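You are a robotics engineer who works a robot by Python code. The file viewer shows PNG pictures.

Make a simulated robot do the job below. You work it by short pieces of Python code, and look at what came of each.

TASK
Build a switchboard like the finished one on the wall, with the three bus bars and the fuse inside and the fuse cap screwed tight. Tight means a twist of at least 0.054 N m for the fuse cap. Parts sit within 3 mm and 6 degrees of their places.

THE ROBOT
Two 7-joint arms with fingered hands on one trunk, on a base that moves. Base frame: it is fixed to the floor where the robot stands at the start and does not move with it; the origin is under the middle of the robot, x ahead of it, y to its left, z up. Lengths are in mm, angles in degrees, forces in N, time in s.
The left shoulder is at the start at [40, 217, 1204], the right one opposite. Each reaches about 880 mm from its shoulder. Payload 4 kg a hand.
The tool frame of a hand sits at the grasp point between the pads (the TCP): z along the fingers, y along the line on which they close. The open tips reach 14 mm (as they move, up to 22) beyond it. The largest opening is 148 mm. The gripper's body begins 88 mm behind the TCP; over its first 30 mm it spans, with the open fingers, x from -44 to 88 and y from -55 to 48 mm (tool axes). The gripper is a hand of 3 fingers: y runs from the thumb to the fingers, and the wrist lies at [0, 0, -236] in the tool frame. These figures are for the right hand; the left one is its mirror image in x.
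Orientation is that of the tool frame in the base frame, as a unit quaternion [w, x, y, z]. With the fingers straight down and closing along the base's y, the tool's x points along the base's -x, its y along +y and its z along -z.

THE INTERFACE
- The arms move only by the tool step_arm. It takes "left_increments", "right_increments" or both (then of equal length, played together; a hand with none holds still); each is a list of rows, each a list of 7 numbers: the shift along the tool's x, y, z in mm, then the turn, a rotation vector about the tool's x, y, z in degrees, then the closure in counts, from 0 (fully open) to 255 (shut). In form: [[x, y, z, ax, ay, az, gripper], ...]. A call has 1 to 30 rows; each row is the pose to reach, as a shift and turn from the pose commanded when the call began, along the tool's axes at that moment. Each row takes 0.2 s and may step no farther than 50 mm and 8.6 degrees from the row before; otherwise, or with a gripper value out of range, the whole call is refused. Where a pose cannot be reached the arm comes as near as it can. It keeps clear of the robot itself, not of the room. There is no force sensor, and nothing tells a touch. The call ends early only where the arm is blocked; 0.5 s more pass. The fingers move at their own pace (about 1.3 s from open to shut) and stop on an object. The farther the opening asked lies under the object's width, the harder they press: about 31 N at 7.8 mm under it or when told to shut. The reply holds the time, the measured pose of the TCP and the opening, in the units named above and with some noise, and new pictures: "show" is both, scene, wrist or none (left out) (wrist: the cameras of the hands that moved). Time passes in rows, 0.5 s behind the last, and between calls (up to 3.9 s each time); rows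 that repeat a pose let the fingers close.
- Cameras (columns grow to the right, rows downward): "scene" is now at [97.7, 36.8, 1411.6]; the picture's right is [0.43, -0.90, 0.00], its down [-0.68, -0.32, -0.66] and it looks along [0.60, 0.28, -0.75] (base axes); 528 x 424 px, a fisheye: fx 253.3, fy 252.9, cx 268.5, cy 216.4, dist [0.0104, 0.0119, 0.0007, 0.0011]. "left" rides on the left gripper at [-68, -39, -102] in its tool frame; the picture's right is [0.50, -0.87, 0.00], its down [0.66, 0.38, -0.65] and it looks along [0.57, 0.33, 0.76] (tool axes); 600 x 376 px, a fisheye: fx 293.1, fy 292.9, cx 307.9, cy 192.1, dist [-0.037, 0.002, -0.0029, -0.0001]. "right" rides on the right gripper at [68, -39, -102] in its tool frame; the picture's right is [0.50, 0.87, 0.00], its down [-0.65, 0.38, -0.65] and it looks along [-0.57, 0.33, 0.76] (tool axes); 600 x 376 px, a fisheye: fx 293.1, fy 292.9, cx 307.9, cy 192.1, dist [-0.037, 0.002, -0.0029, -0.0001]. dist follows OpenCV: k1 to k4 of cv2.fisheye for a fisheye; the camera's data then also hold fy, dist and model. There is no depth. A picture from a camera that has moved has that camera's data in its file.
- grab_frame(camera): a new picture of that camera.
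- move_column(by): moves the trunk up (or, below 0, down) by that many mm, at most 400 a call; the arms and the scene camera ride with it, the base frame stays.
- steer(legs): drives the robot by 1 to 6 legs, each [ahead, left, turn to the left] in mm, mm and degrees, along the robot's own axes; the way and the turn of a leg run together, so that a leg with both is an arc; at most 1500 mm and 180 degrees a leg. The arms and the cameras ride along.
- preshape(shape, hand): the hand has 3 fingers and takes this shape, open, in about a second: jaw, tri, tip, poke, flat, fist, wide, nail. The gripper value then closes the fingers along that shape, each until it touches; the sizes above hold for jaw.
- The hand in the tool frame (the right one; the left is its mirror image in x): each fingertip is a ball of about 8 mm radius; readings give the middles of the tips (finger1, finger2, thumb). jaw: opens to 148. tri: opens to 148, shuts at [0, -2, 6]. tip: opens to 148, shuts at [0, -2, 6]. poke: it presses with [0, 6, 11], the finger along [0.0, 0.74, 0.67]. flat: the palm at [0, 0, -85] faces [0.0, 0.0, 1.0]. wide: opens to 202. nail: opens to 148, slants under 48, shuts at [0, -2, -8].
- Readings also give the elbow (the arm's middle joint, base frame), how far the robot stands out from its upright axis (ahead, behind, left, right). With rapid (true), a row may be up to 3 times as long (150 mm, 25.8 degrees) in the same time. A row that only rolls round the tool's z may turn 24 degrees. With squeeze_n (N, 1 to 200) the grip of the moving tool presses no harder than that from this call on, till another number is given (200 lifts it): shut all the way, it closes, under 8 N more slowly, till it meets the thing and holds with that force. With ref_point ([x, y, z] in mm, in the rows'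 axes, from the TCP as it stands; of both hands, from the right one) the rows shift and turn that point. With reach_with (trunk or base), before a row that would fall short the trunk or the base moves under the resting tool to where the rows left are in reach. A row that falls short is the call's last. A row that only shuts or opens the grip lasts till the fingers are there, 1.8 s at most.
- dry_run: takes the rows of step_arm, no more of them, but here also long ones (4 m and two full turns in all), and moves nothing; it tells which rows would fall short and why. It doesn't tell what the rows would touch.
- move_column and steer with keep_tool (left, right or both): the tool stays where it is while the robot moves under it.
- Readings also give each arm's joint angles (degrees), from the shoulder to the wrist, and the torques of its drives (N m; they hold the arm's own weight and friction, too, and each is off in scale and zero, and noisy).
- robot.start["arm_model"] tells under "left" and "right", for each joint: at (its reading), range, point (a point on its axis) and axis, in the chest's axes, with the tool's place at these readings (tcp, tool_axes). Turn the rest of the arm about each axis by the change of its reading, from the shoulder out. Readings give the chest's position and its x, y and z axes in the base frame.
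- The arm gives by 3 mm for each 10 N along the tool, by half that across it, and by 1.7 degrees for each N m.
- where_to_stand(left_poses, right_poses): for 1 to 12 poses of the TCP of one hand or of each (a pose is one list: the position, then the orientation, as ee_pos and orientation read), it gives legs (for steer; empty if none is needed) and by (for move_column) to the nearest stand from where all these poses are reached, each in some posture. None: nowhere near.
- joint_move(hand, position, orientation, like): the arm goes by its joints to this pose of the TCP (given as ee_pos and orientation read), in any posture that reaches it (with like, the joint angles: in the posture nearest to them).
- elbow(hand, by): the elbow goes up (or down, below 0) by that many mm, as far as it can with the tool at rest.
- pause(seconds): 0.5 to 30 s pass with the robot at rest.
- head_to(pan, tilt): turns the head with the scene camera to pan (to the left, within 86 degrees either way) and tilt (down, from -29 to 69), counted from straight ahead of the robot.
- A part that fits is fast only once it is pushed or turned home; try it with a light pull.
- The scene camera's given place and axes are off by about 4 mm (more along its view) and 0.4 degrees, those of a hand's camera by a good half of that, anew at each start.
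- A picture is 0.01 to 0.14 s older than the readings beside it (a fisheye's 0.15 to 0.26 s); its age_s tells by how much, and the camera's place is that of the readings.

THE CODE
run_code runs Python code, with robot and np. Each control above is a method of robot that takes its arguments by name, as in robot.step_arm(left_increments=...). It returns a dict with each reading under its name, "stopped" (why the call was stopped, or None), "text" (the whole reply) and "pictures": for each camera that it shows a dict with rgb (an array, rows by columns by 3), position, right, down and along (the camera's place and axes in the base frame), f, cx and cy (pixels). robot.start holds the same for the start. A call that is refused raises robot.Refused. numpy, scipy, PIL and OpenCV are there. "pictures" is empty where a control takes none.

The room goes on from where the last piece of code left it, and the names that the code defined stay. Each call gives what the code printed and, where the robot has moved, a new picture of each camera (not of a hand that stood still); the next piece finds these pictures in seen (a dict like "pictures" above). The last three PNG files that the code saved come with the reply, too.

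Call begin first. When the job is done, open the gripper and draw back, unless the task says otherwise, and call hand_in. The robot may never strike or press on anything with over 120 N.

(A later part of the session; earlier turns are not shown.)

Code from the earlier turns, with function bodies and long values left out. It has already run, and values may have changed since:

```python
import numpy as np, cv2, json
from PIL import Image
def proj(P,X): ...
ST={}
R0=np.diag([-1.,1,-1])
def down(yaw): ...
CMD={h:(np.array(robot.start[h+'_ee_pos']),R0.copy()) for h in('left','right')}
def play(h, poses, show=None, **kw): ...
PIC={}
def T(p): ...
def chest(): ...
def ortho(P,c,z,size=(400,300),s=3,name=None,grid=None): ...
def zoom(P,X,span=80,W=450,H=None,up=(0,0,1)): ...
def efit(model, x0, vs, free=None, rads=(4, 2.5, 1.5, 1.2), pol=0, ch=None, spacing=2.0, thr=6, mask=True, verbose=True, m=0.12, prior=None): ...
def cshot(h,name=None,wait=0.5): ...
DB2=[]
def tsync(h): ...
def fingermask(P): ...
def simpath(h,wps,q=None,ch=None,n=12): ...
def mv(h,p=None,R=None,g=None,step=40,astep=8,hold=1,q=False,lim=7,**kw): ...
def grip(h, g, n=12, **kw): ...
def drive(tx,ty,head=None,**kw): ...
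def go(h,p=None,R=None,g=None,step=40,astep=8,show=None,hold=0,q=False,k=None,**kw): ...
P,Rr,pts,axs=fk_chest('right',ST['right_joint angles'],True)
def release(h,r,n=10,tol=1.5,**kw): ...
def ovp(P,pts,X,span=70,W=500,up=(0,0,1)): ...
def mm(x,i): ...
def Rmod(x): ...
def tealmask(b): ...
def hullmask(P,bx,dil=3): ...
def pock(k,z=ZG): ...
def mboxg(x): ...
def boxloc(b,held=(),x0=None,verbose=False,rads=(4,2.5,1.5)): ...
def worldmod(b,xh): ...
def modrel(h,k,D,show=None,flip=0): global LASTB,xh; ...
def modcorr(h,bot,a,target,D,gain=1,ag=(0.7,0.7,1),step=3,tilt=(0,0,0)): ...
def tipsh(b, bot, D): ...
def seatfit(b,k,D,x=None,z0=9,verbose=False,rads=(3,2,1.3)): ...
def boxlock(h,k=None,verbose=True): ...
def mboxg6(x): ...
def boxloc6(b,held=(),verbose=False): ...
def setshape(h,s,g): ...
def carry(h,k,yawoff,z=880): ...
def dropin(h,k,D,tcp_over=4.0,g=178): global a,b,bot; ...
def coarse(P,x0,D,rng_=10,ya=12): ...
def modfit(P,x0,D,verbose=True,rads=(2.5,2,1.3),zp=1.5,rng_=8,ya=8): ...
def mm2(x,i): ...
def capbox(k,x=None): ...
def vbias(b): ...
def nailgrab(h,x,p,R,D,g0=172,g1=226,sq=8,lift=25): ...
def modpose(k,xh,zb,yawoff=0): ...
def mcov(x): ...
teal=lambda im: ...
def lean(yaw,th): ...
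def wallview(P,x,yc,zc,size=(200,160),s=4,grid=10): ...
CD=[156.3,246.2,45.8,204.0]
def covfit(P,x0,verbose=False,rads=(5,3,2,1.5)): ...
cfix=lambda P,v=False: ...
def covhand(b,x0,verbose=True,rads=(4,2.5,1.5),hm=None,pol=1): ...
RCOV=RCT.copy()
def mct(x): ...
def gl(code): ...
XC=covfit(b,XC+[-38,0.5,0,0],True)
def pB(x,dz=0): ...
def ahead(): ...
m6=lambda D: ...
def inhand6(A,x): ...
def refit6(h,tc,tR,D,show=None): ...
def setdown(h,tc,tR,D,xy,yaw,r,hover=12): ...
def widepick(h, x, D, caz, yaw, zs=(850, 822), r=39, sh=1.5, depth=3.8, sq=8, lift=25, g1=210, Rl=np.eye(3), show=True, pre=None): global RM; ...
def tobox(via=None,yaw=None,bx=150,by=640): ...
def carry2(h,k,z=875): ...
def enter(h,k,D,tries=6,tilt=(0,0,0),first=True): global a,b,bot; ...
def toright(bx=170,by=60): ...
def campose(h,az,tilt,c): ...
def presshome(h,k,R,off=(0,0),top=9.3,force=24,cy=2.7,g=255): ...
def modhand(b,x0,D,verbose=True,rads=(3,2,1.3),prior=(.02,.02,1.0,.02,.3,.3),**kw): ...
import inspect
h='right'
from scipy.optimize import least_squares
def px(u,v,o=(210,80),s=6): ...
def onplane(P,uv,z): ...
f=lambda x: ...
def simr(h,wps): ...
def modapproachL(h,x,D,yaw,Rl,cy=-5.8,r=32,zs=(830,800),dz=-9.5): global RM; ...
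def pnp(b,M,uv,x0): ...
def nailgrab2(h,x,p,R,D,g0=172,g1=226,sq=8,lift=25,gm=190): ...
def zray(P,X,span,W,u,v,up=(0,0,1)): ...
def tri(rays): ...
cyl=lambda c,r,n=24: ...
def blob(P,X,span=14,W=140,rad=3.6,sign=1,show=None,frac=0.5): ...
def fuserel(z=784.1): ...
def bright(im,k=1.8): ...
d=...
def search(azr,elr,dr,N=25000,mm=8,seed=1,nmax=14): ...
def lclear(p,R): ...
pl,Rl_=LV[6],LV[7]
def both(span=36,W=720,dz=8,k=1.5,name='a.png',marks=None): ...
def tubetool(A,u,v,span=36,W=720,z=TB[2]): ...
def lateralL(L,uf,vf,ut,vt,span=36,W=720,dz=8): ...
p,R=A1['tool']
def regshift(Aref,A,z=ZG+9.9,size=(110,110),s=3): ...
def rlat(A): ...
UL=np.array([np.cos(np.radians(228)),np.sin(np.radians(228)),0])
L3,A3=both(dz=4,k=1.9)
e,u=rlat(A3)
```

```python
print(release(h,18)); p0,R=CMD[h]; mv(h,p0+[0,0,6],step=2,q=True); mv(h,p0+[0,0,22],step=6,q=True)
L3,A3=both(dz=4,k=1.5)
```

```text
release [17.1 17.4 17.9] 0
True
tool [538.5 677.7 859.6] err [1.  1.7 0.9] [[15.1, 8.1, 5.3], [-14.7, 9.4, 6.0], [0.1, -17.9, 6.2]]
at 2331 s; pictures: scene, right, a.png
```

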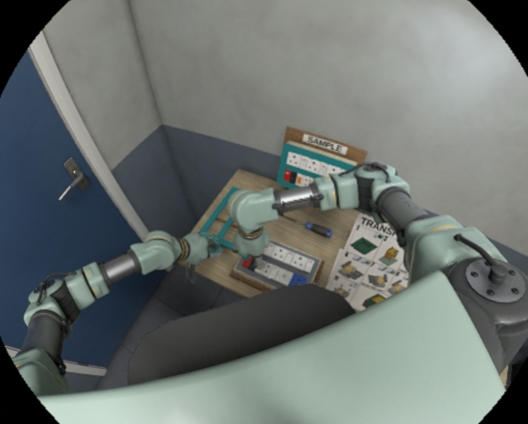

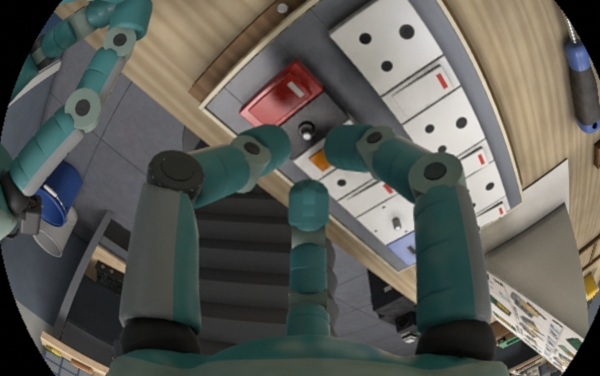

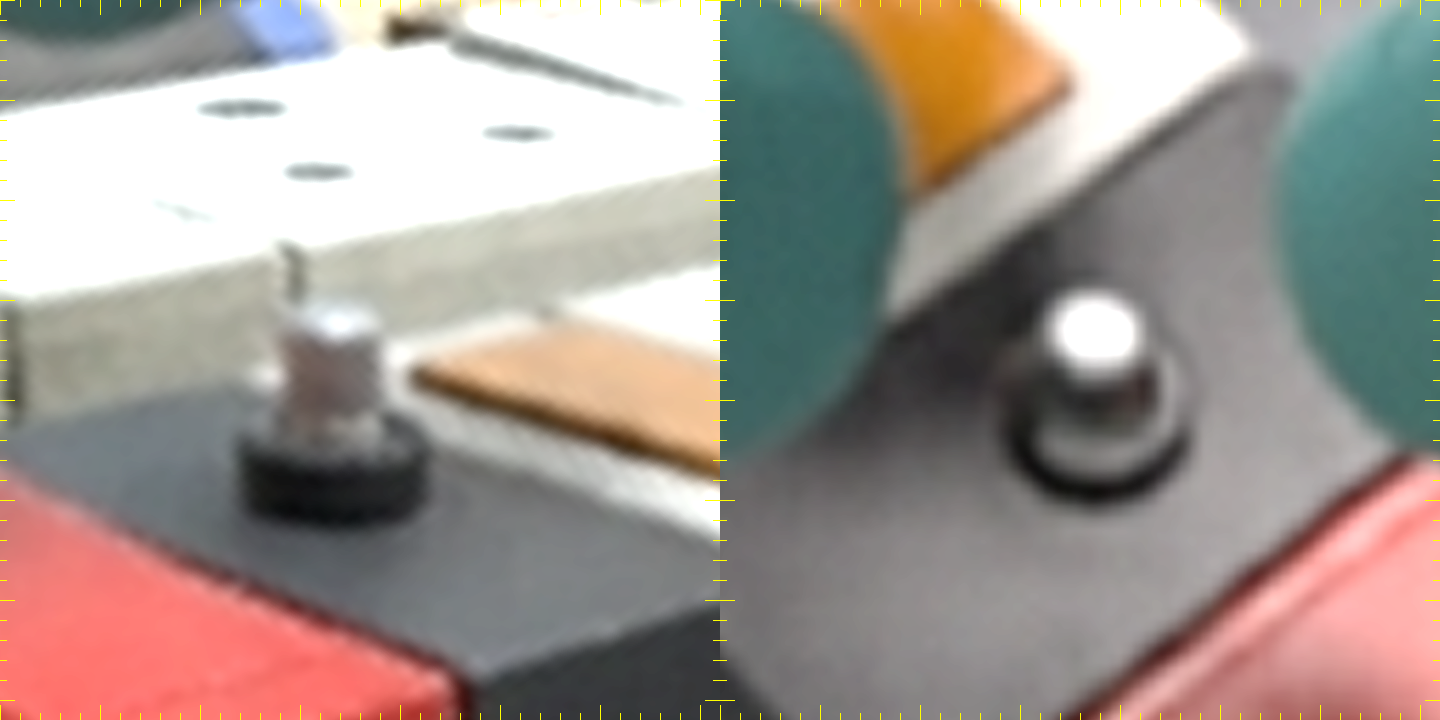

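```python
p0,R=CMD[h]; grip(h,255); mv(h,[p0[0],p0[1],842],step=5,q=True); L4,A4=both(dz=6,k=1.5,name='b.png')
for z in (838,835.5,833.5):
    go(h,[p0[0],p0[1],z],step=1,hold=1,q=True); A=cshot(h); print(z,A['tool'][0].round(1),A['tips'].tolist())
L4,A4=both(dz=6,k=1.5,name='c.png')
mv(h,[p0[0],p0[1],858],step=5,q=True); L5,A5=both(dz=4,k=1.5)
```

```text
tool [537.9 676.6 842.7] err [0.5 0.6 0.7] [[5.8, 4.0, 7.8], [-6.0, 4.0, 6.0], [0.0, -6.1, 5.8]]
838 [538.5 676.8 838.7] [[5.8, 4.0, 7.8], [-6.0, 4.0, 6.0], [0.0, -6.1, 5.8]]
835.5 [537.6 678.9 838.1] [[5.6, 2.7, 6.1], [-4.8, 4.3, 6.1], [-0.2, -4.4, 6.8]]
833.5 [537.9 678.7 837.9] [[5.6, 2.7, 6.1], [-4.8, 4.3, 6.1], [-0.2, -4.4, 6.8]]
tool [537.9 678.7 837.9] err [0.4 2.6 4.4] [[5.6, 2.7, 6.1], [-4.8, 4.3, 6.1], [-0.2, -4.4, 6.8]]
tool [538.9 677.  858.7] err [1.4 0.9 0.7] [[4.1, 3.0, 6.2], [-4.7, 3.1, 6.0], [-0.2, -4.4, 6.8]]
at 2342 s; pictures: scene, right, b.png, c.png, a.png
```

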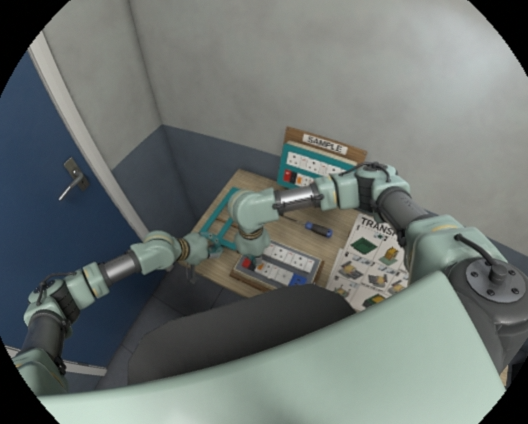

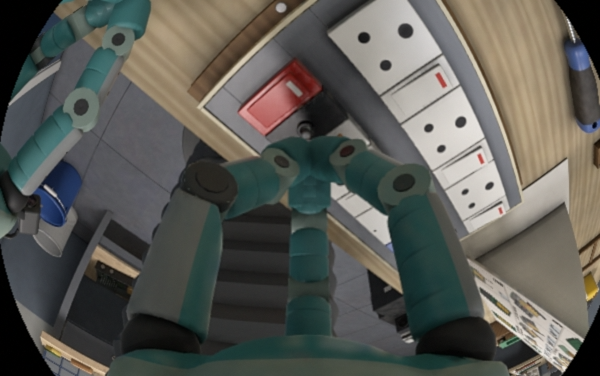

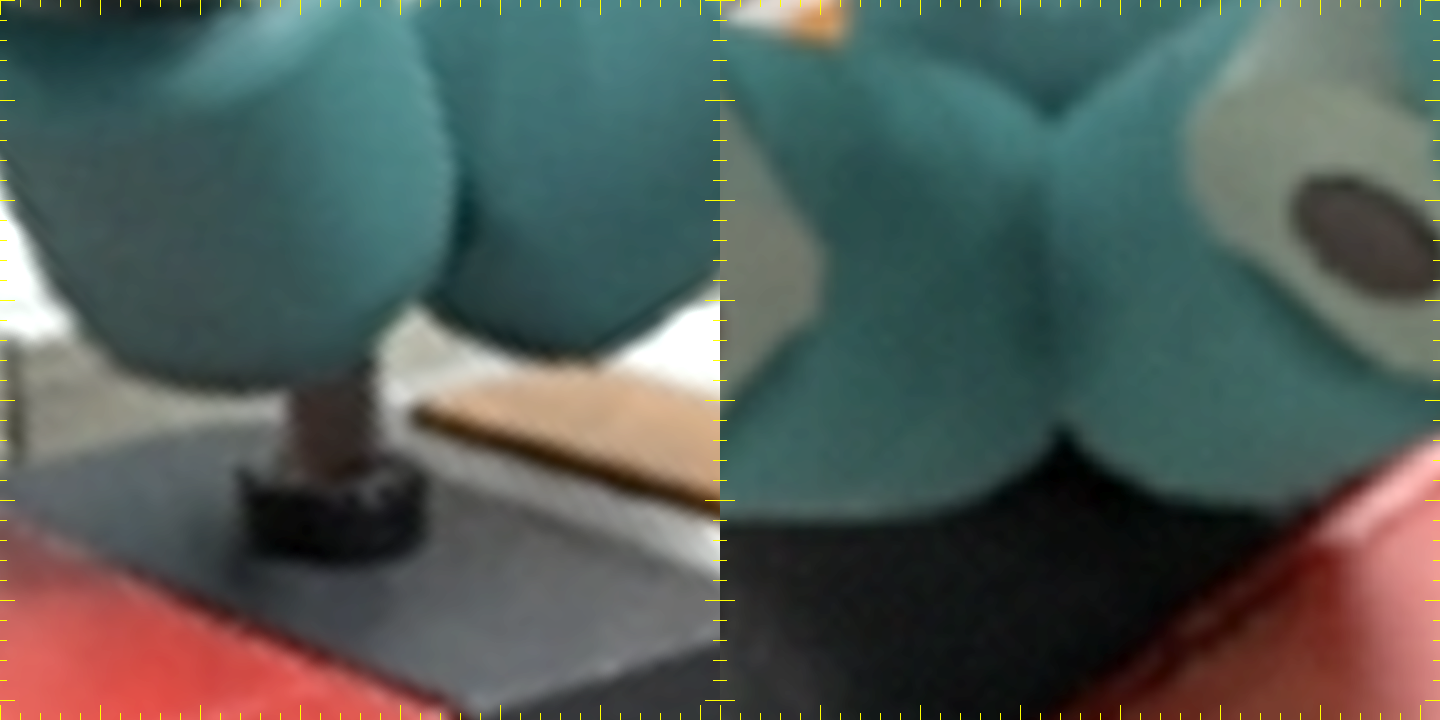

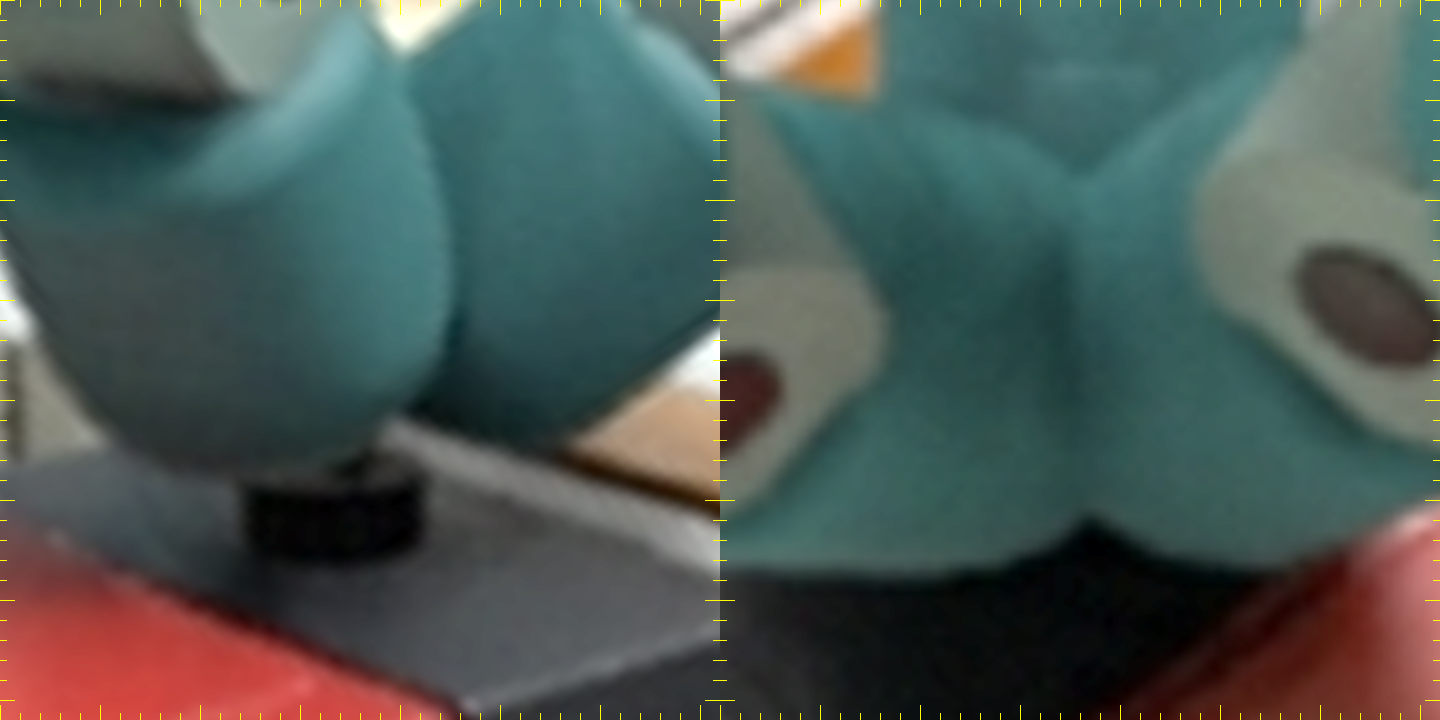

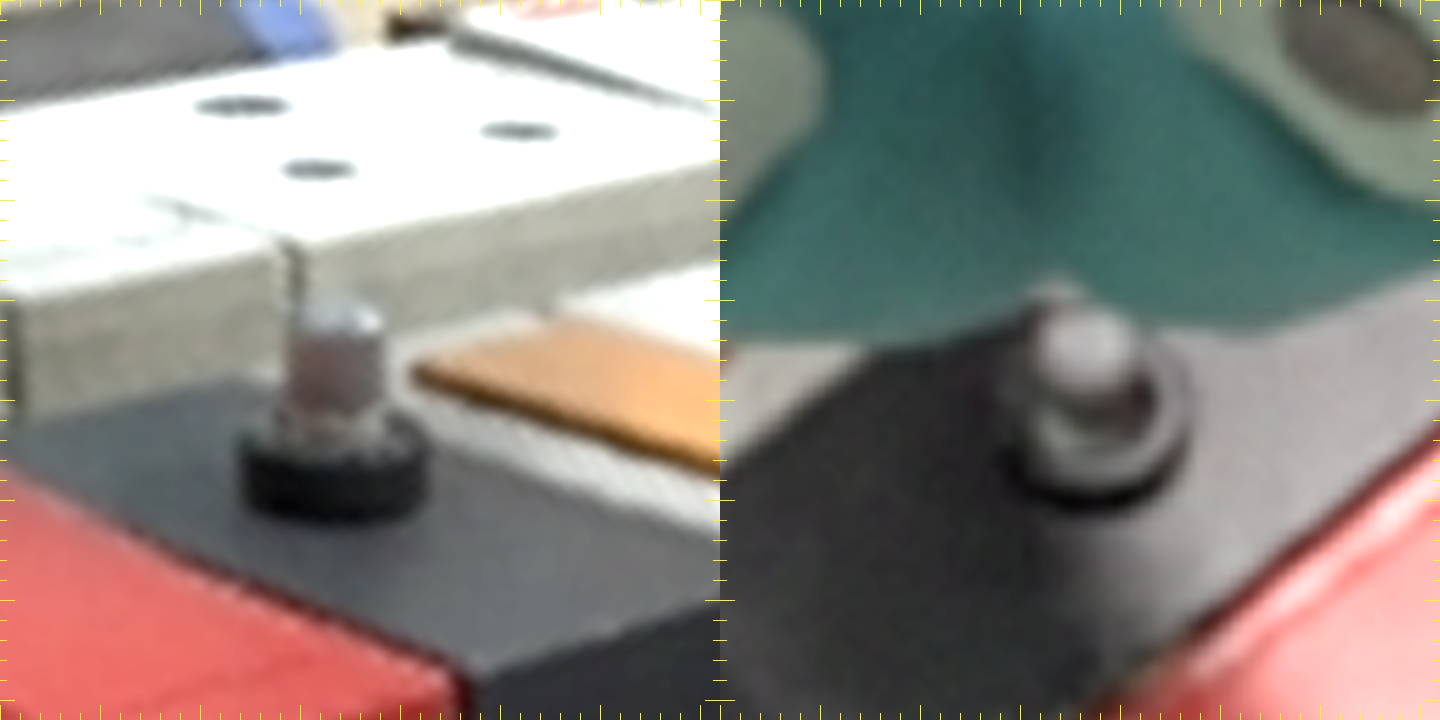

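```python
PIC['Lfuse']=L5
mv('left',pl+[-25,35,70],step=20,q=True); mv('left',[380,880,1020],step=30,q=True)
mv(h,[560,640,1000],down(150),step=30,q=True)
print(CD,XC)
print([ (i,P['base'].round().tolist() if hasattr(P['base'],'round') else P['base'],P['hand'],P['tool'][0].round().tolist()) for i,P in enumerate(DB2) if P['hand']=='left' and P['tool'][0][1]>780 and P['tool'][0][0]>600 and P['tool'][0][2]<800])
```

```text
[156.3, 246.2, 45.8, 204.0] [693.  840.5 777.2  89. ]
[(363, (np.float64(214.9435219189684), np.float64(612.524491253264), 10.1), 'left', [732.0, 834.0, 782.0]), (364, (np.float64(214.9435219189684), np.float64(612.524491253264), 10.1), 'left', [731.0, 835.0, 769.0]), (365, (np.float64(214.9435219189684), np.float64(612.524491253264), 10.1), 'left', [731.0, 834.0, 770.0]), (366, (np.float64(214.9435219189684), np.float64(612.524491253264), 10.1), 'left', [732.0, 834.0, 772.0]), (367, (np.float64(214.9435219189684), np.float64(612.524491253264), 10.1), 'left', [694.0, 833.0, 775.0]), (371, (np.float64(214.9435219189684), np.float64(612.524491253264), 10.1), 'left', [873.0, 800.0, 791.0]), (372, (np.float64(214.9435219189684), np.float64(612.524491253264), 10.1), 'left', [874.0, 802.0, 798.0])]
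at 2347 s; pictures: scene, right, left
```

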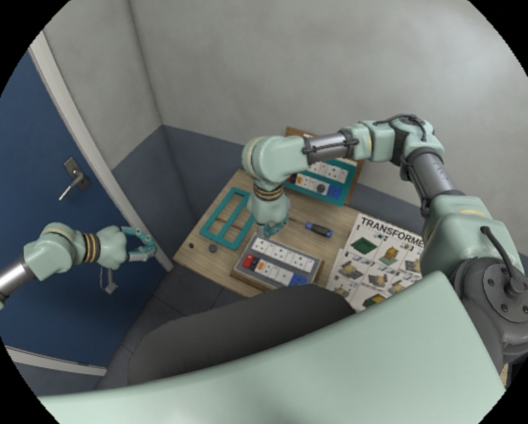

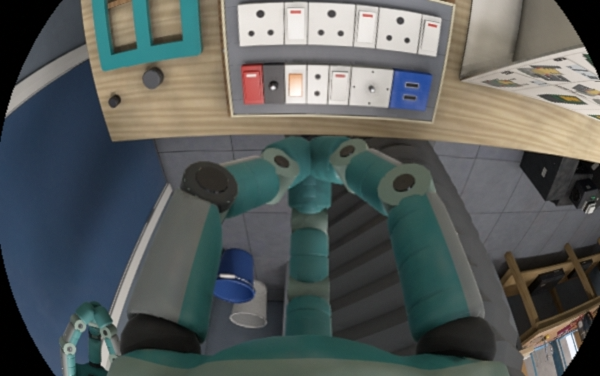

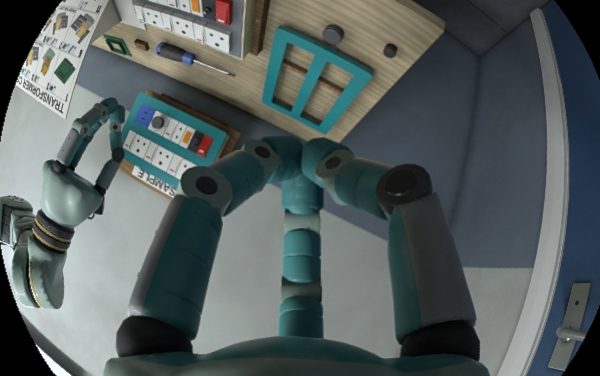

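```python
wr=[((500,590,1105),down(120))]; wl=[((290,870,1100),down(-120))]
print(simpath('right',wr),simpath('left',wl), np.degrees(np.arctan2(*(CMD['left'][1]@R0.T)[[1,0],0])))
mv('right',*wr[0],step=30); mv('left',*wl[0],step=30,astep=6)
drive(130,470); drive(130,470,head=0); print(CMD['right'][0],CMD['left'][0],T(ST['right_elbow']),T(ST['left_elbow']))
```

```text
[(0, [97, 36, -98, 137, 123, -101, -33], [711.0, 409.0, 1371.0])] [(0, [102, 50, -106, 129, 121, -96, 32], [43.0, 993.0, 1383.0])] -125.35792404720179
right to [ 500.  590. 1105.] err [-1.4  1.4 -0.8] [-0.2 -0.5 -0.4] w 0.2 j [98, 35, -98, 138, 122, -100, -32] t 2348.6
left to [ 290.  870. 1100.] err [ 0.6 -1.  -1.6] [ 0.2  0.  -0.1] w 0.0 j [103, 50, -106, 130, 121, -96, 33] t 2351.4
base [126.8 466.7  54.8] None t 2353.1
base [131.8 469.1   8.9] None t 2356.3
[ 461.6  339.  1103.6] [ 514.2  682.2 1098.5] [ 478.3   60.9 1376.7] [ 429.5  946.2 1385.2]
at 2356 s; pictures: scene, right, left
```

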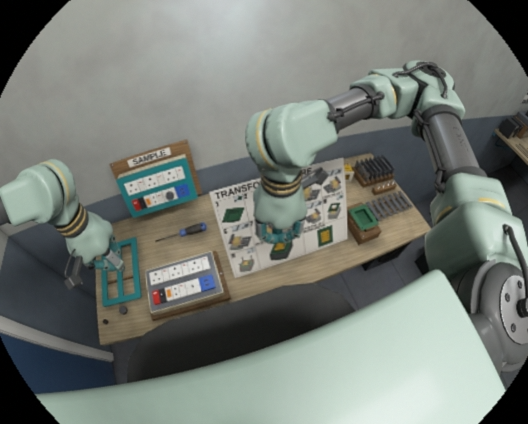

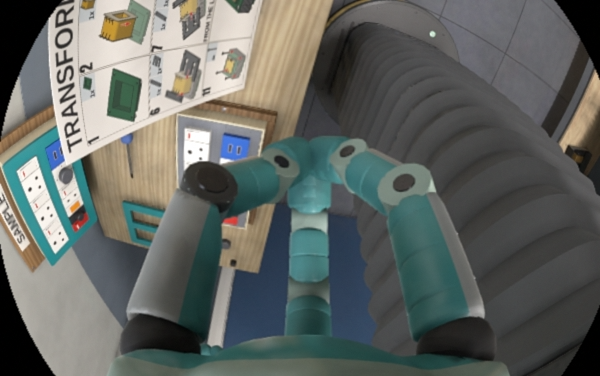

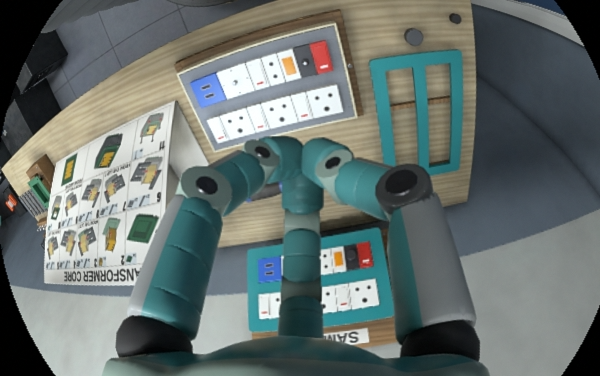

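```python
L=cshot('left')
def ray(P,uv):
    f=lambda a:proj(P,P['position']+100*(P['along']+a[0]*P['right']+a[1]*P['down']))-np.array(uv); a=least_squares(f,[0,0]).x; w=P['along']+a[0]*P['right']+a[1]*P['down']; return P['position'],w/np.linalg.norm(w)
Image.fromarray(ortho(L,(500,1100),0,size=(1400,1400),s=0.6,grid=100)).save('a.png')
```

```text
at 2357 s; pictures: scene, a.png
```

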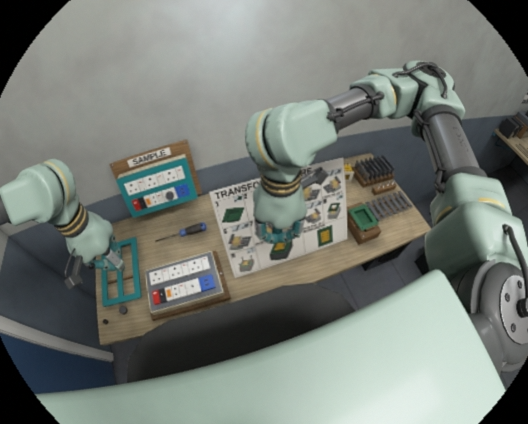

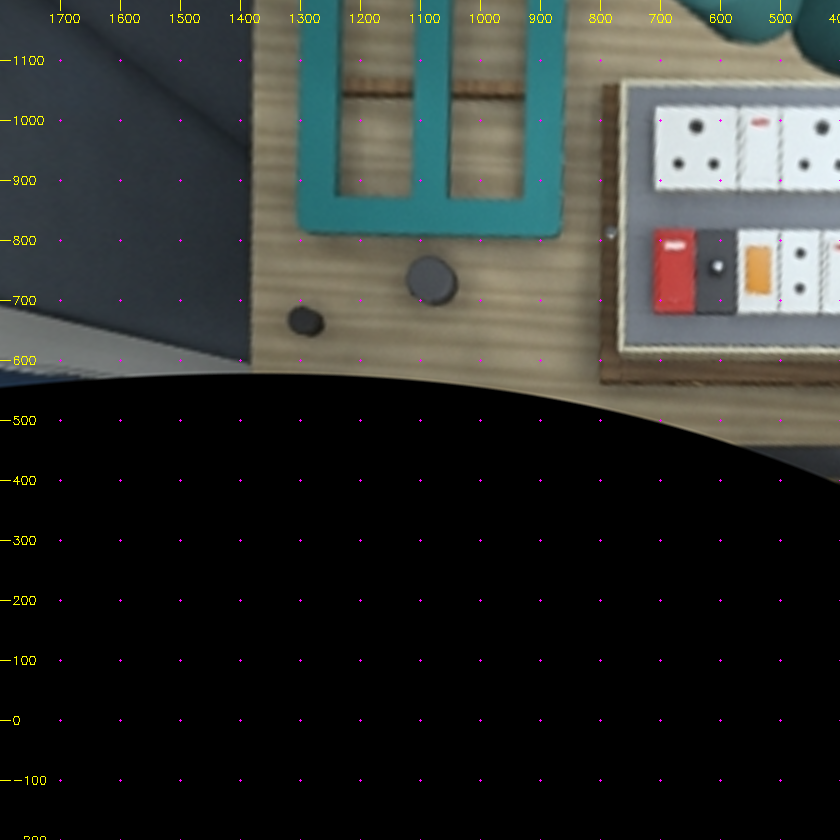

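```python
drive(215,612); print(CMD['right'][0],CMD['left'][0],chest()[0],ST['trunk travel left (down, up)'],ST['left_joint angles'])
for yw in (-90,-270):
    wps=[((693,835,900),down(-181)),((693,835,768),down(-181)),((680,800,850),down(-181)),((630,730,850),down(yw)),((570,608,850),down(yw)),((570,608,810),down(yw))]
    print(yw); simr('left',wps)
print(RCOV)
Image.fromarray(np.hstack([zoom(L,[693,840,777],300,700,700),zoom(L,[850,610,950],300,700,700)])).save('a.png')
```

```text
base [215.7 613.5   9. ] None t 2359.0
[ 546.6  480.9 1104.5] [ 598.9  823.8 1098.4] [ 222.3  612.2 1335.9] [-507.0, -2.0] [102.8, 49.9, -106.4, 130.5, 120.5, -95.5, 33.2]
-90
[693, 835, 900] (0, [73, 41, -103, 96, 97, -81, -8], [541.0, 1042.0, 1246.0]) [622, 399, 385]
[693, 835, 768] (0, [59, 33, -102, 76, 86, -67, -20], [533.0, 998.0, 1165.0]) [581, 384, 384]
[680, 800, 850] (0, [67, 36, -103, 93, 90, -77, -4], [548.0, 1013.0, 1211.0]) [599, 357, 352]
[630, 730, 850] (0, [66, 30, -105, 102, 86, -83, 104], [561.0, 978.0, 1195.0]) [569, 295, 285]
[570, 608, 850] (0, [64, 12, -107, 102, 86, -89, 125], [584.0, 873.0, 1173.0]) [457, 204, 165]
[570, 608, 810] (0, [60, 12, -108, 96, 81, -86, 120], [570.0, 869.0, 1146.0]) [454, 195, 167]
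-270
[693, 835, 900] (0, [73, 41, -103, 96, 97, -81, -8], [541.0, 1042.0, 1246.0]) [622, 399, 385]
[693, 835, 768] (0, [59, 33, -102, 76, 86, -67, -20], [533.0, 998.0, 1165.0]) [581, 384, 384]
[680, 800, 850] (0, [67, 36, -103, 93, 90, -77, -4], [548.0, 1013.0, 1211.0]) [599, 357, 352]
[630, 730, 850] (0, [67, 29, -107, 102, 86, -81, -76], [565.0, 976.0, 1202.0]) [565, 291, 279]
[570, 608, 850] (0, [66, 12, -109, 102, 86, -87, -55], [587.0, 871.0, 1180.0]) [460, 205, 168]
[570, 608, 810] (0, [61, 11, -110, 96, 81, -84, -59], [574.0, 866.0, 1153.0]) [449, 193, 163]
[[ 0.  1.  0.]
 [ 1.  0.  0.]
 [ 0.  0. -1.]]
at 2359 s; pictures: scene, right, left, a.png
```

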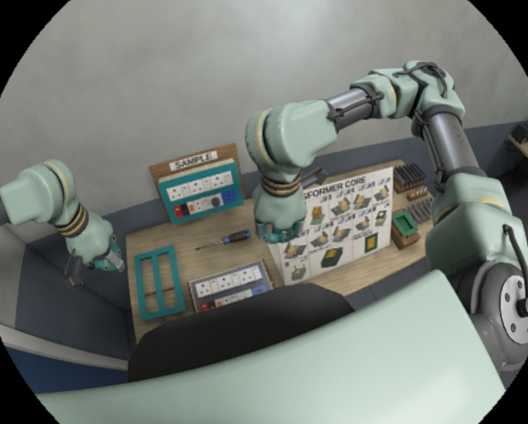

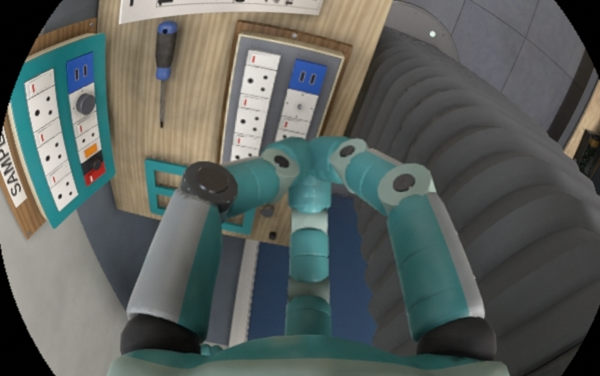

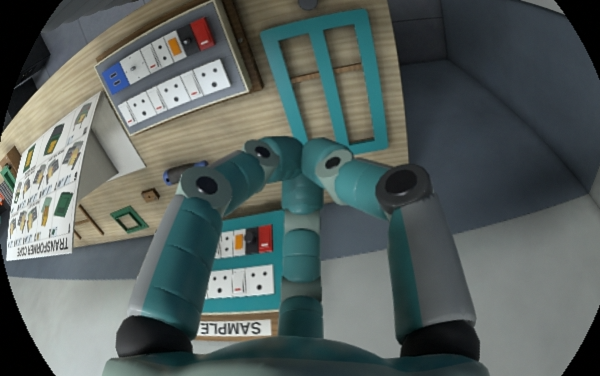

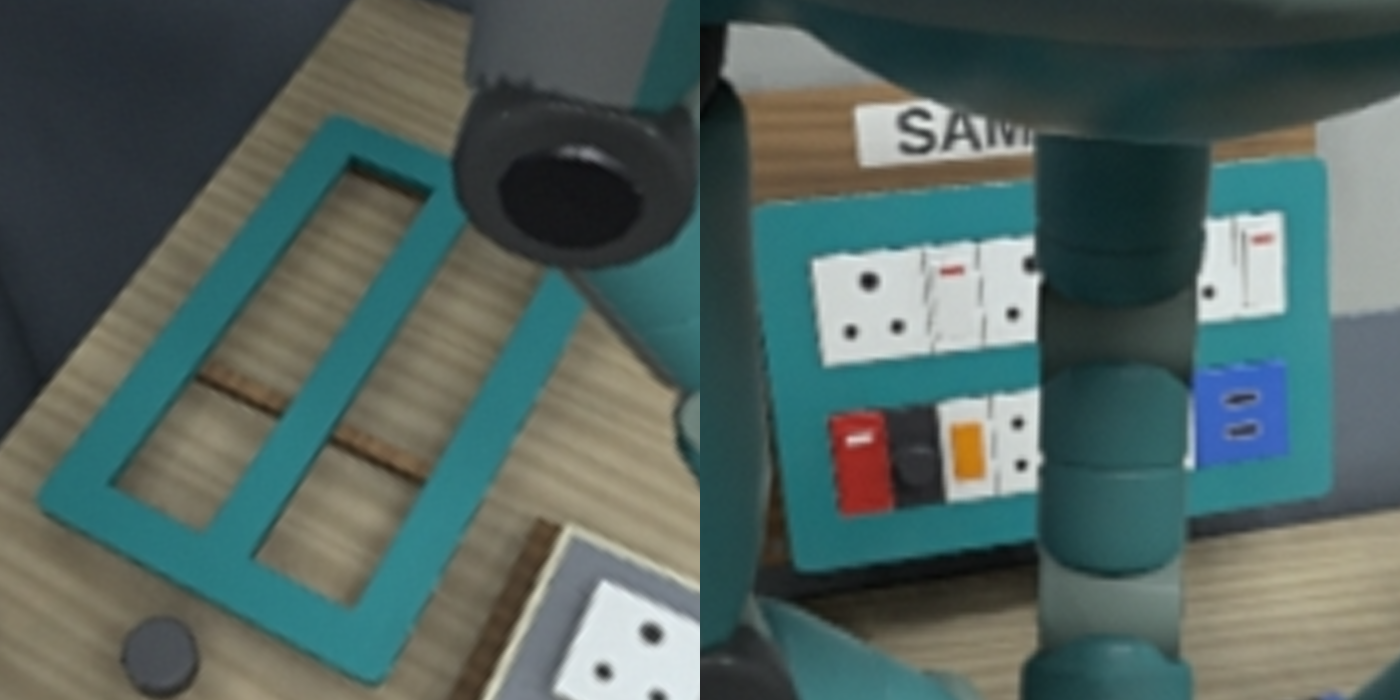

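```python
mv('right',[500,330,1115],step=30,q=True)
h='left'; setshape(h,'nail',176)
R=down(XC[3]-270); cen=lambda X,R:np.array(X[:3])-R@np.array([0,-5.6,0])
p=cen(XC,R); mv(h,[p[0],p[1],900],R,step=30); mv(h,[p[0],p[1],830],R,step=20,q=True)
A=cshot(h); d=cfix(A,True); print(d.round(1), (A['tool'][0]-CMD[h][0]).round(1))
X1=XC+d; pts=np.concatenate([np.linspace(s,e,int(np.linalg.norm(e-s)/3)+2) for s,e in mcov([*X1,*CD])]); Image.fromarray(ovp(A,pts,X1[:3],330,900)).save('a.png')
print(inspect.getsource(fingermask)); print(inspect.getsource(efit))
```

```text
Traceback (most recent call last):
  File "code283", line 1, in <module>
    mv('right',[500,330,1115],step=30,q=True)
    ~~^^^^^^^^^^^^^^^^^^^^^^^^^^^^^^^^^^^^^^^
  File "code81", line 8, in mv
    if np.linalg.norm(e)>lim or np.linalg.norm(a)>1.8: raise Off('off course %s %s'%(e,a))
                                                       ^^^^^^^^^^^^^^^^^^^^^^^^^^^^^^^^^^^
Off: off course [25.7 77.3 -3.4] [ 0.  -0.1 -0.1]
at 2361 s; pictures: scene, right
```

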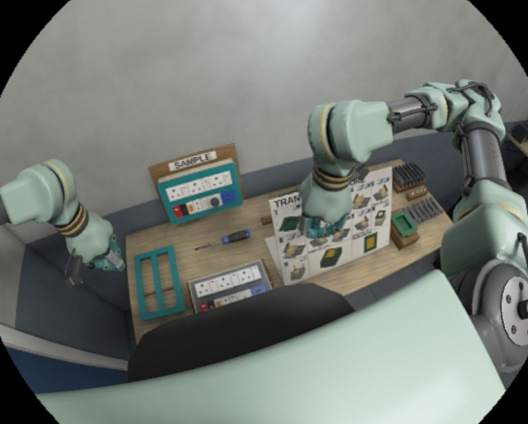

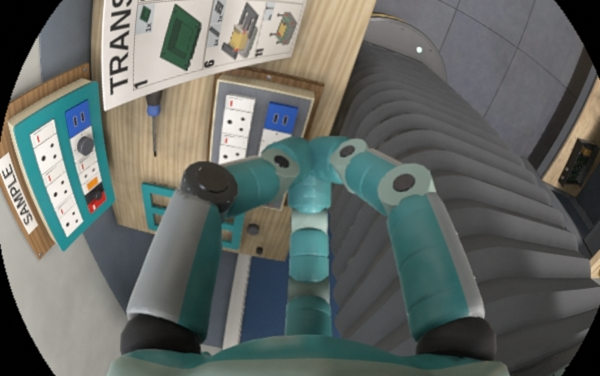

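```python
print(ST['text'][:300]); print(ST['right_joint angles']); tsync('right'); o=simpath('right',[((590,330,1115),CMD['right'][1])]); print(o); assert o[0][0]<2
mv('right',[590,330,1115],step=30)
h='left'; setshape(h,'nail',176)
R=down(XC[3]-270); cen=lambda X,R:np.array(X[:3])-R@np.array([0,-5.6,0])
p=cen(XC,R); mv(h,[p[0],p[1],900],R,step=30); mv(h,[p[0],p[1],830],R,step=20,q=True)
A=cshot(h); d=cfix(A,True); print(d.round(1), (A['tool'][0]-CMD[h][0]).round(1))
X1=XC+d; pts=np.concatenate([np.linspace(s,e,int(np.linalg.norm(e-s)/3)+2) for s,e in mcov([*X1,*CD])]); Image.fromarray(ovp(A,pts,X1[:3],330,900)).save('a.png')
```

```text
taken
[99.9, 50.6, -98.9, 144.8, 124.0, -101.9, -39.5]
[(0, [98, 61, -97, 129, 127, -107, -63], [455.0, 86.0, 1360.0])]
right to [ 590.  330. 1115.] err [-2.   0.3 -1.5] [-0.   0.1  0.1] w 0.2 j [98, 62, -97, 130, 126, -107, -63] t 2363.0
left to [692.9 834.9 900. ] err [-0.4  2.8  1.4] [-0.2  0.1  0.3] w 47.4 j [74, 42, -103, 98, 97, -81, -7] t 2370.4
fit [693.01, 839.69, 776.19, 89.17, 156.3, 246.2, 45.8, 204.0] n [203] of 362 med 0.12
[ 0.  -0.8 -1.   0.2] [0.2 1.6 1.1]
at 2372 s; pictures: scene, right, left, a.png
```

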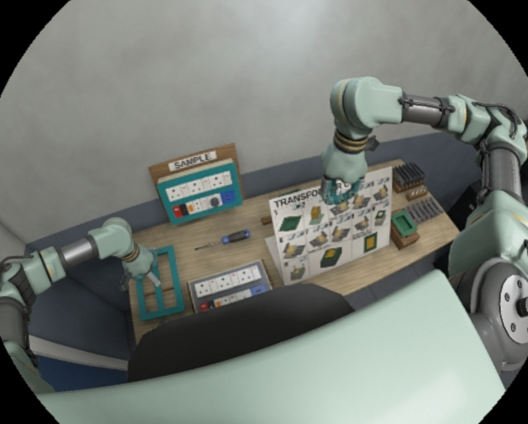

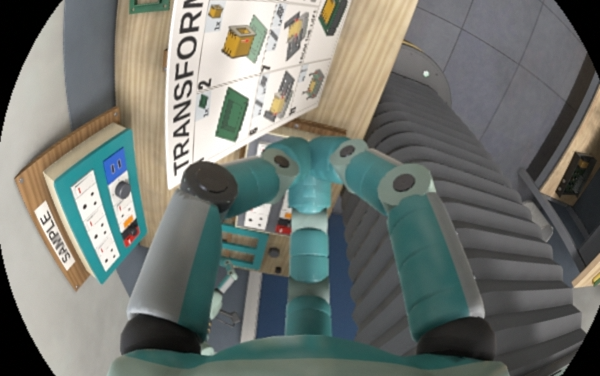

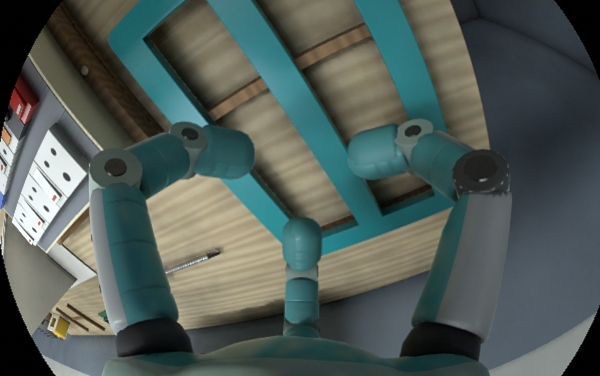

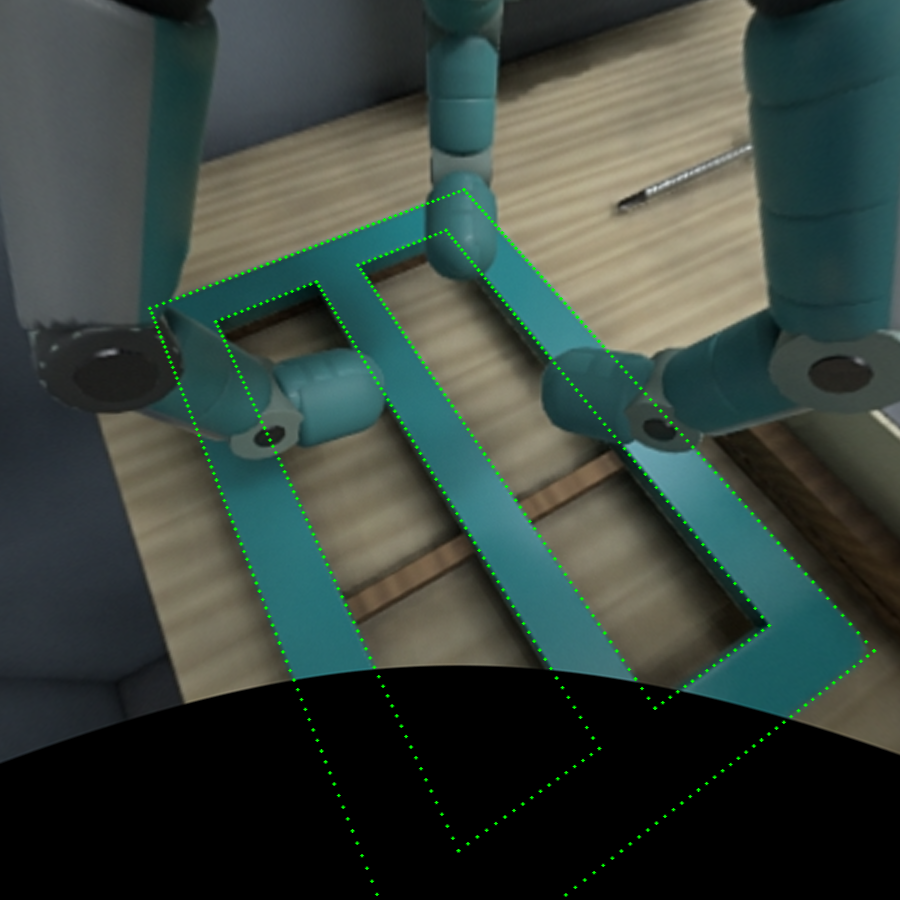

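```python
Image.fromarray(ortho(A,(700,840),771,size=(200,280),s=3.2,grid=20)).save('a.png')
```

```text
at 2372 s; pictures: a.png
```

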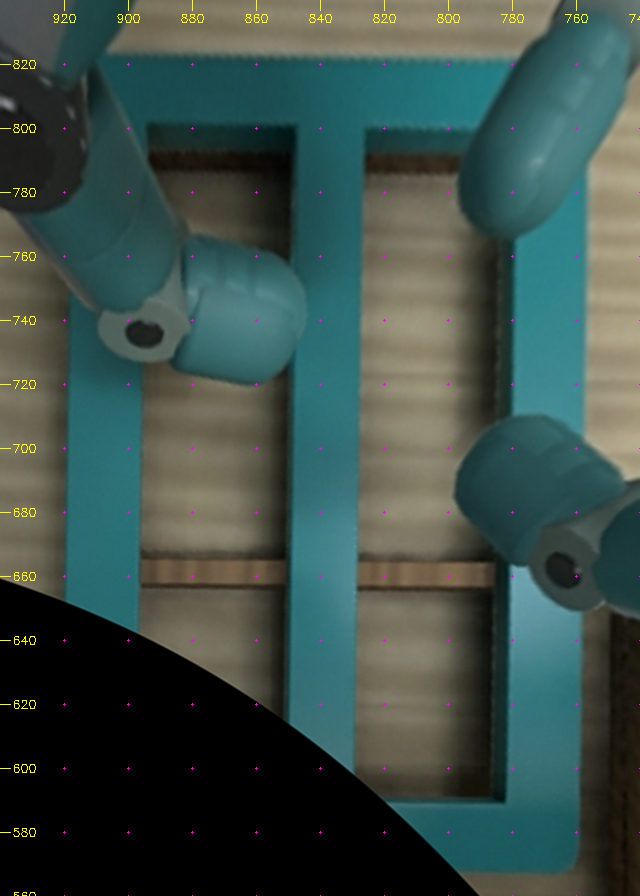

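```python
R=down(X1[3]-270); OFF=np.array([6,0,0.])
grip(h,184)
def covrel(v=False):
    A=cshot(h); X=covfit(A,X1,v); p,Rr=A['tool']; t=Rr.T@(X[:3]-p); print('cover',X.round(1),'in tool',t.round(1),'err',(p-CMD[h][0]).round(1)); return X,t,A
X=X1
for dz in (22,6,-3):
    e=A['tool'][0]-CMD[h][0]; p=cen(X,R)+OFF+R@np.array([0,0.8,0]); mv(h,[p[0]-e[0]*0.8,p[1]-e[1]*0.8,X[2]+dz-e[2]*0.8],R,step=8 if dz>10 else 3,q=True); X,t,A=covrel()
Image.fromarray(zoom(A,A['tool'][0],110,800,800)).save('a.png')
```

```text
cover [692.8 840.3 776.9  89.1] in tool [-5.8 -6.8 21.2] err [-0.2  1.4  0.8]
cover [692.2 840.9 777.6  89.1] in tool [-5.2 -6.   6.6] err [-1.6  2.   2. ]
cover [693.3 841.  778.3  89.1] in tool [-5.4 -5.9 -3.1] err [-0.7  2.1  2.1]
at 2379 s; pictures: scene, left, a.png
```

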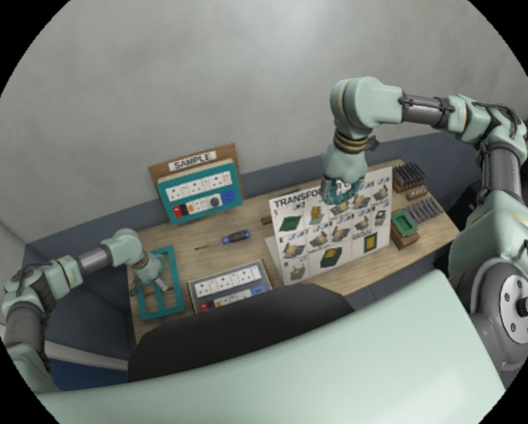

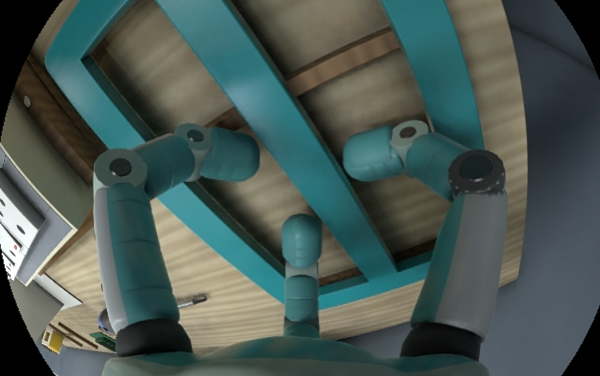

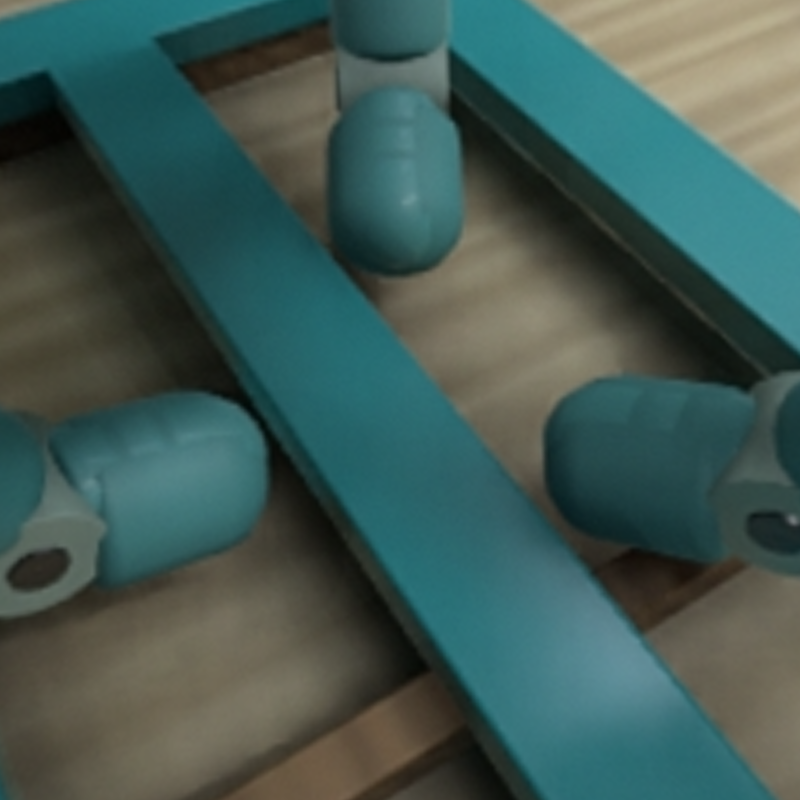

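```python
mv(h,CMD[h][0]+[0,0,-6.2],step=2,q=True); X,t,A=covrel()
p,R=CMD[h]; play(h,[(p,R,g) for g in list(range(191,232,7))+[232]*3],squeeze_n=12); print(grip(h,232).round(1).tolist())
b=cshot(h); xc=covhand(b,[*t,0,0,0]); 
mv(h,p+[0,0,6],step=2,q=True); b=cshot(h); xc=covhand(b,xc); mv(h,p+[0,0,25],step=4,q=True); b=cshot(h); xc=covhand(b,xc); print(b['tips'].tolist())
def showcov(b,xc,name='a.png',extra=None):
    p,R=b['tool']; pts=np.concatenate([np.linspace(s,e,int(np.linalg.norm(e-s)/3)+2) for s,e in mct(xc)])@R.T+p
    if extra is not None: pts=np.r_[pts,extra]
    im=cv2.resize(b['rgb'],None,fx=2.5,fy=2.5,interpolation=cv2.INTER_CUBIC)
    for u in proj(b,pts): cv2.circle(im,(int(round((u[0]+.5)*2.5*8-4)),int(round((u[1]+.5)*2.5*8-4))),9,(0,255,0),-1,cv2.LINE_AA,3)
    Image.fromarray(im).save(name)
showcov(b,xc)
```

```text
cover [692.8 841.1 778.   89.1] in tool [-6.  -5.7 -8.9] err [-0.6  2.4  2.2]
[[-13.2, 9.3, -10.8], [13.0, 9.3, -10.6], [-0.2, -23.1, -8.0]]
fit [-6.01, -6.98, -8.23, -0.28, 0.12, -0.13] n [167] of 362 med 0.06
fit [-6.0, -6.97, -7.52, 0.02, 2.11, 0.35] n [168] of 362 med 0.07
fit [-5.98, -6.94, -7.48, 0.04, 2.15, 0.38] n [168] of 362 med 0.06
[[-13.2, 8.5, -9.1], [13.1, 9.0, -10.0], [-0.2, -23.1, -8.0]]
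at 2388 s; pictures: scene, left, a.png
```

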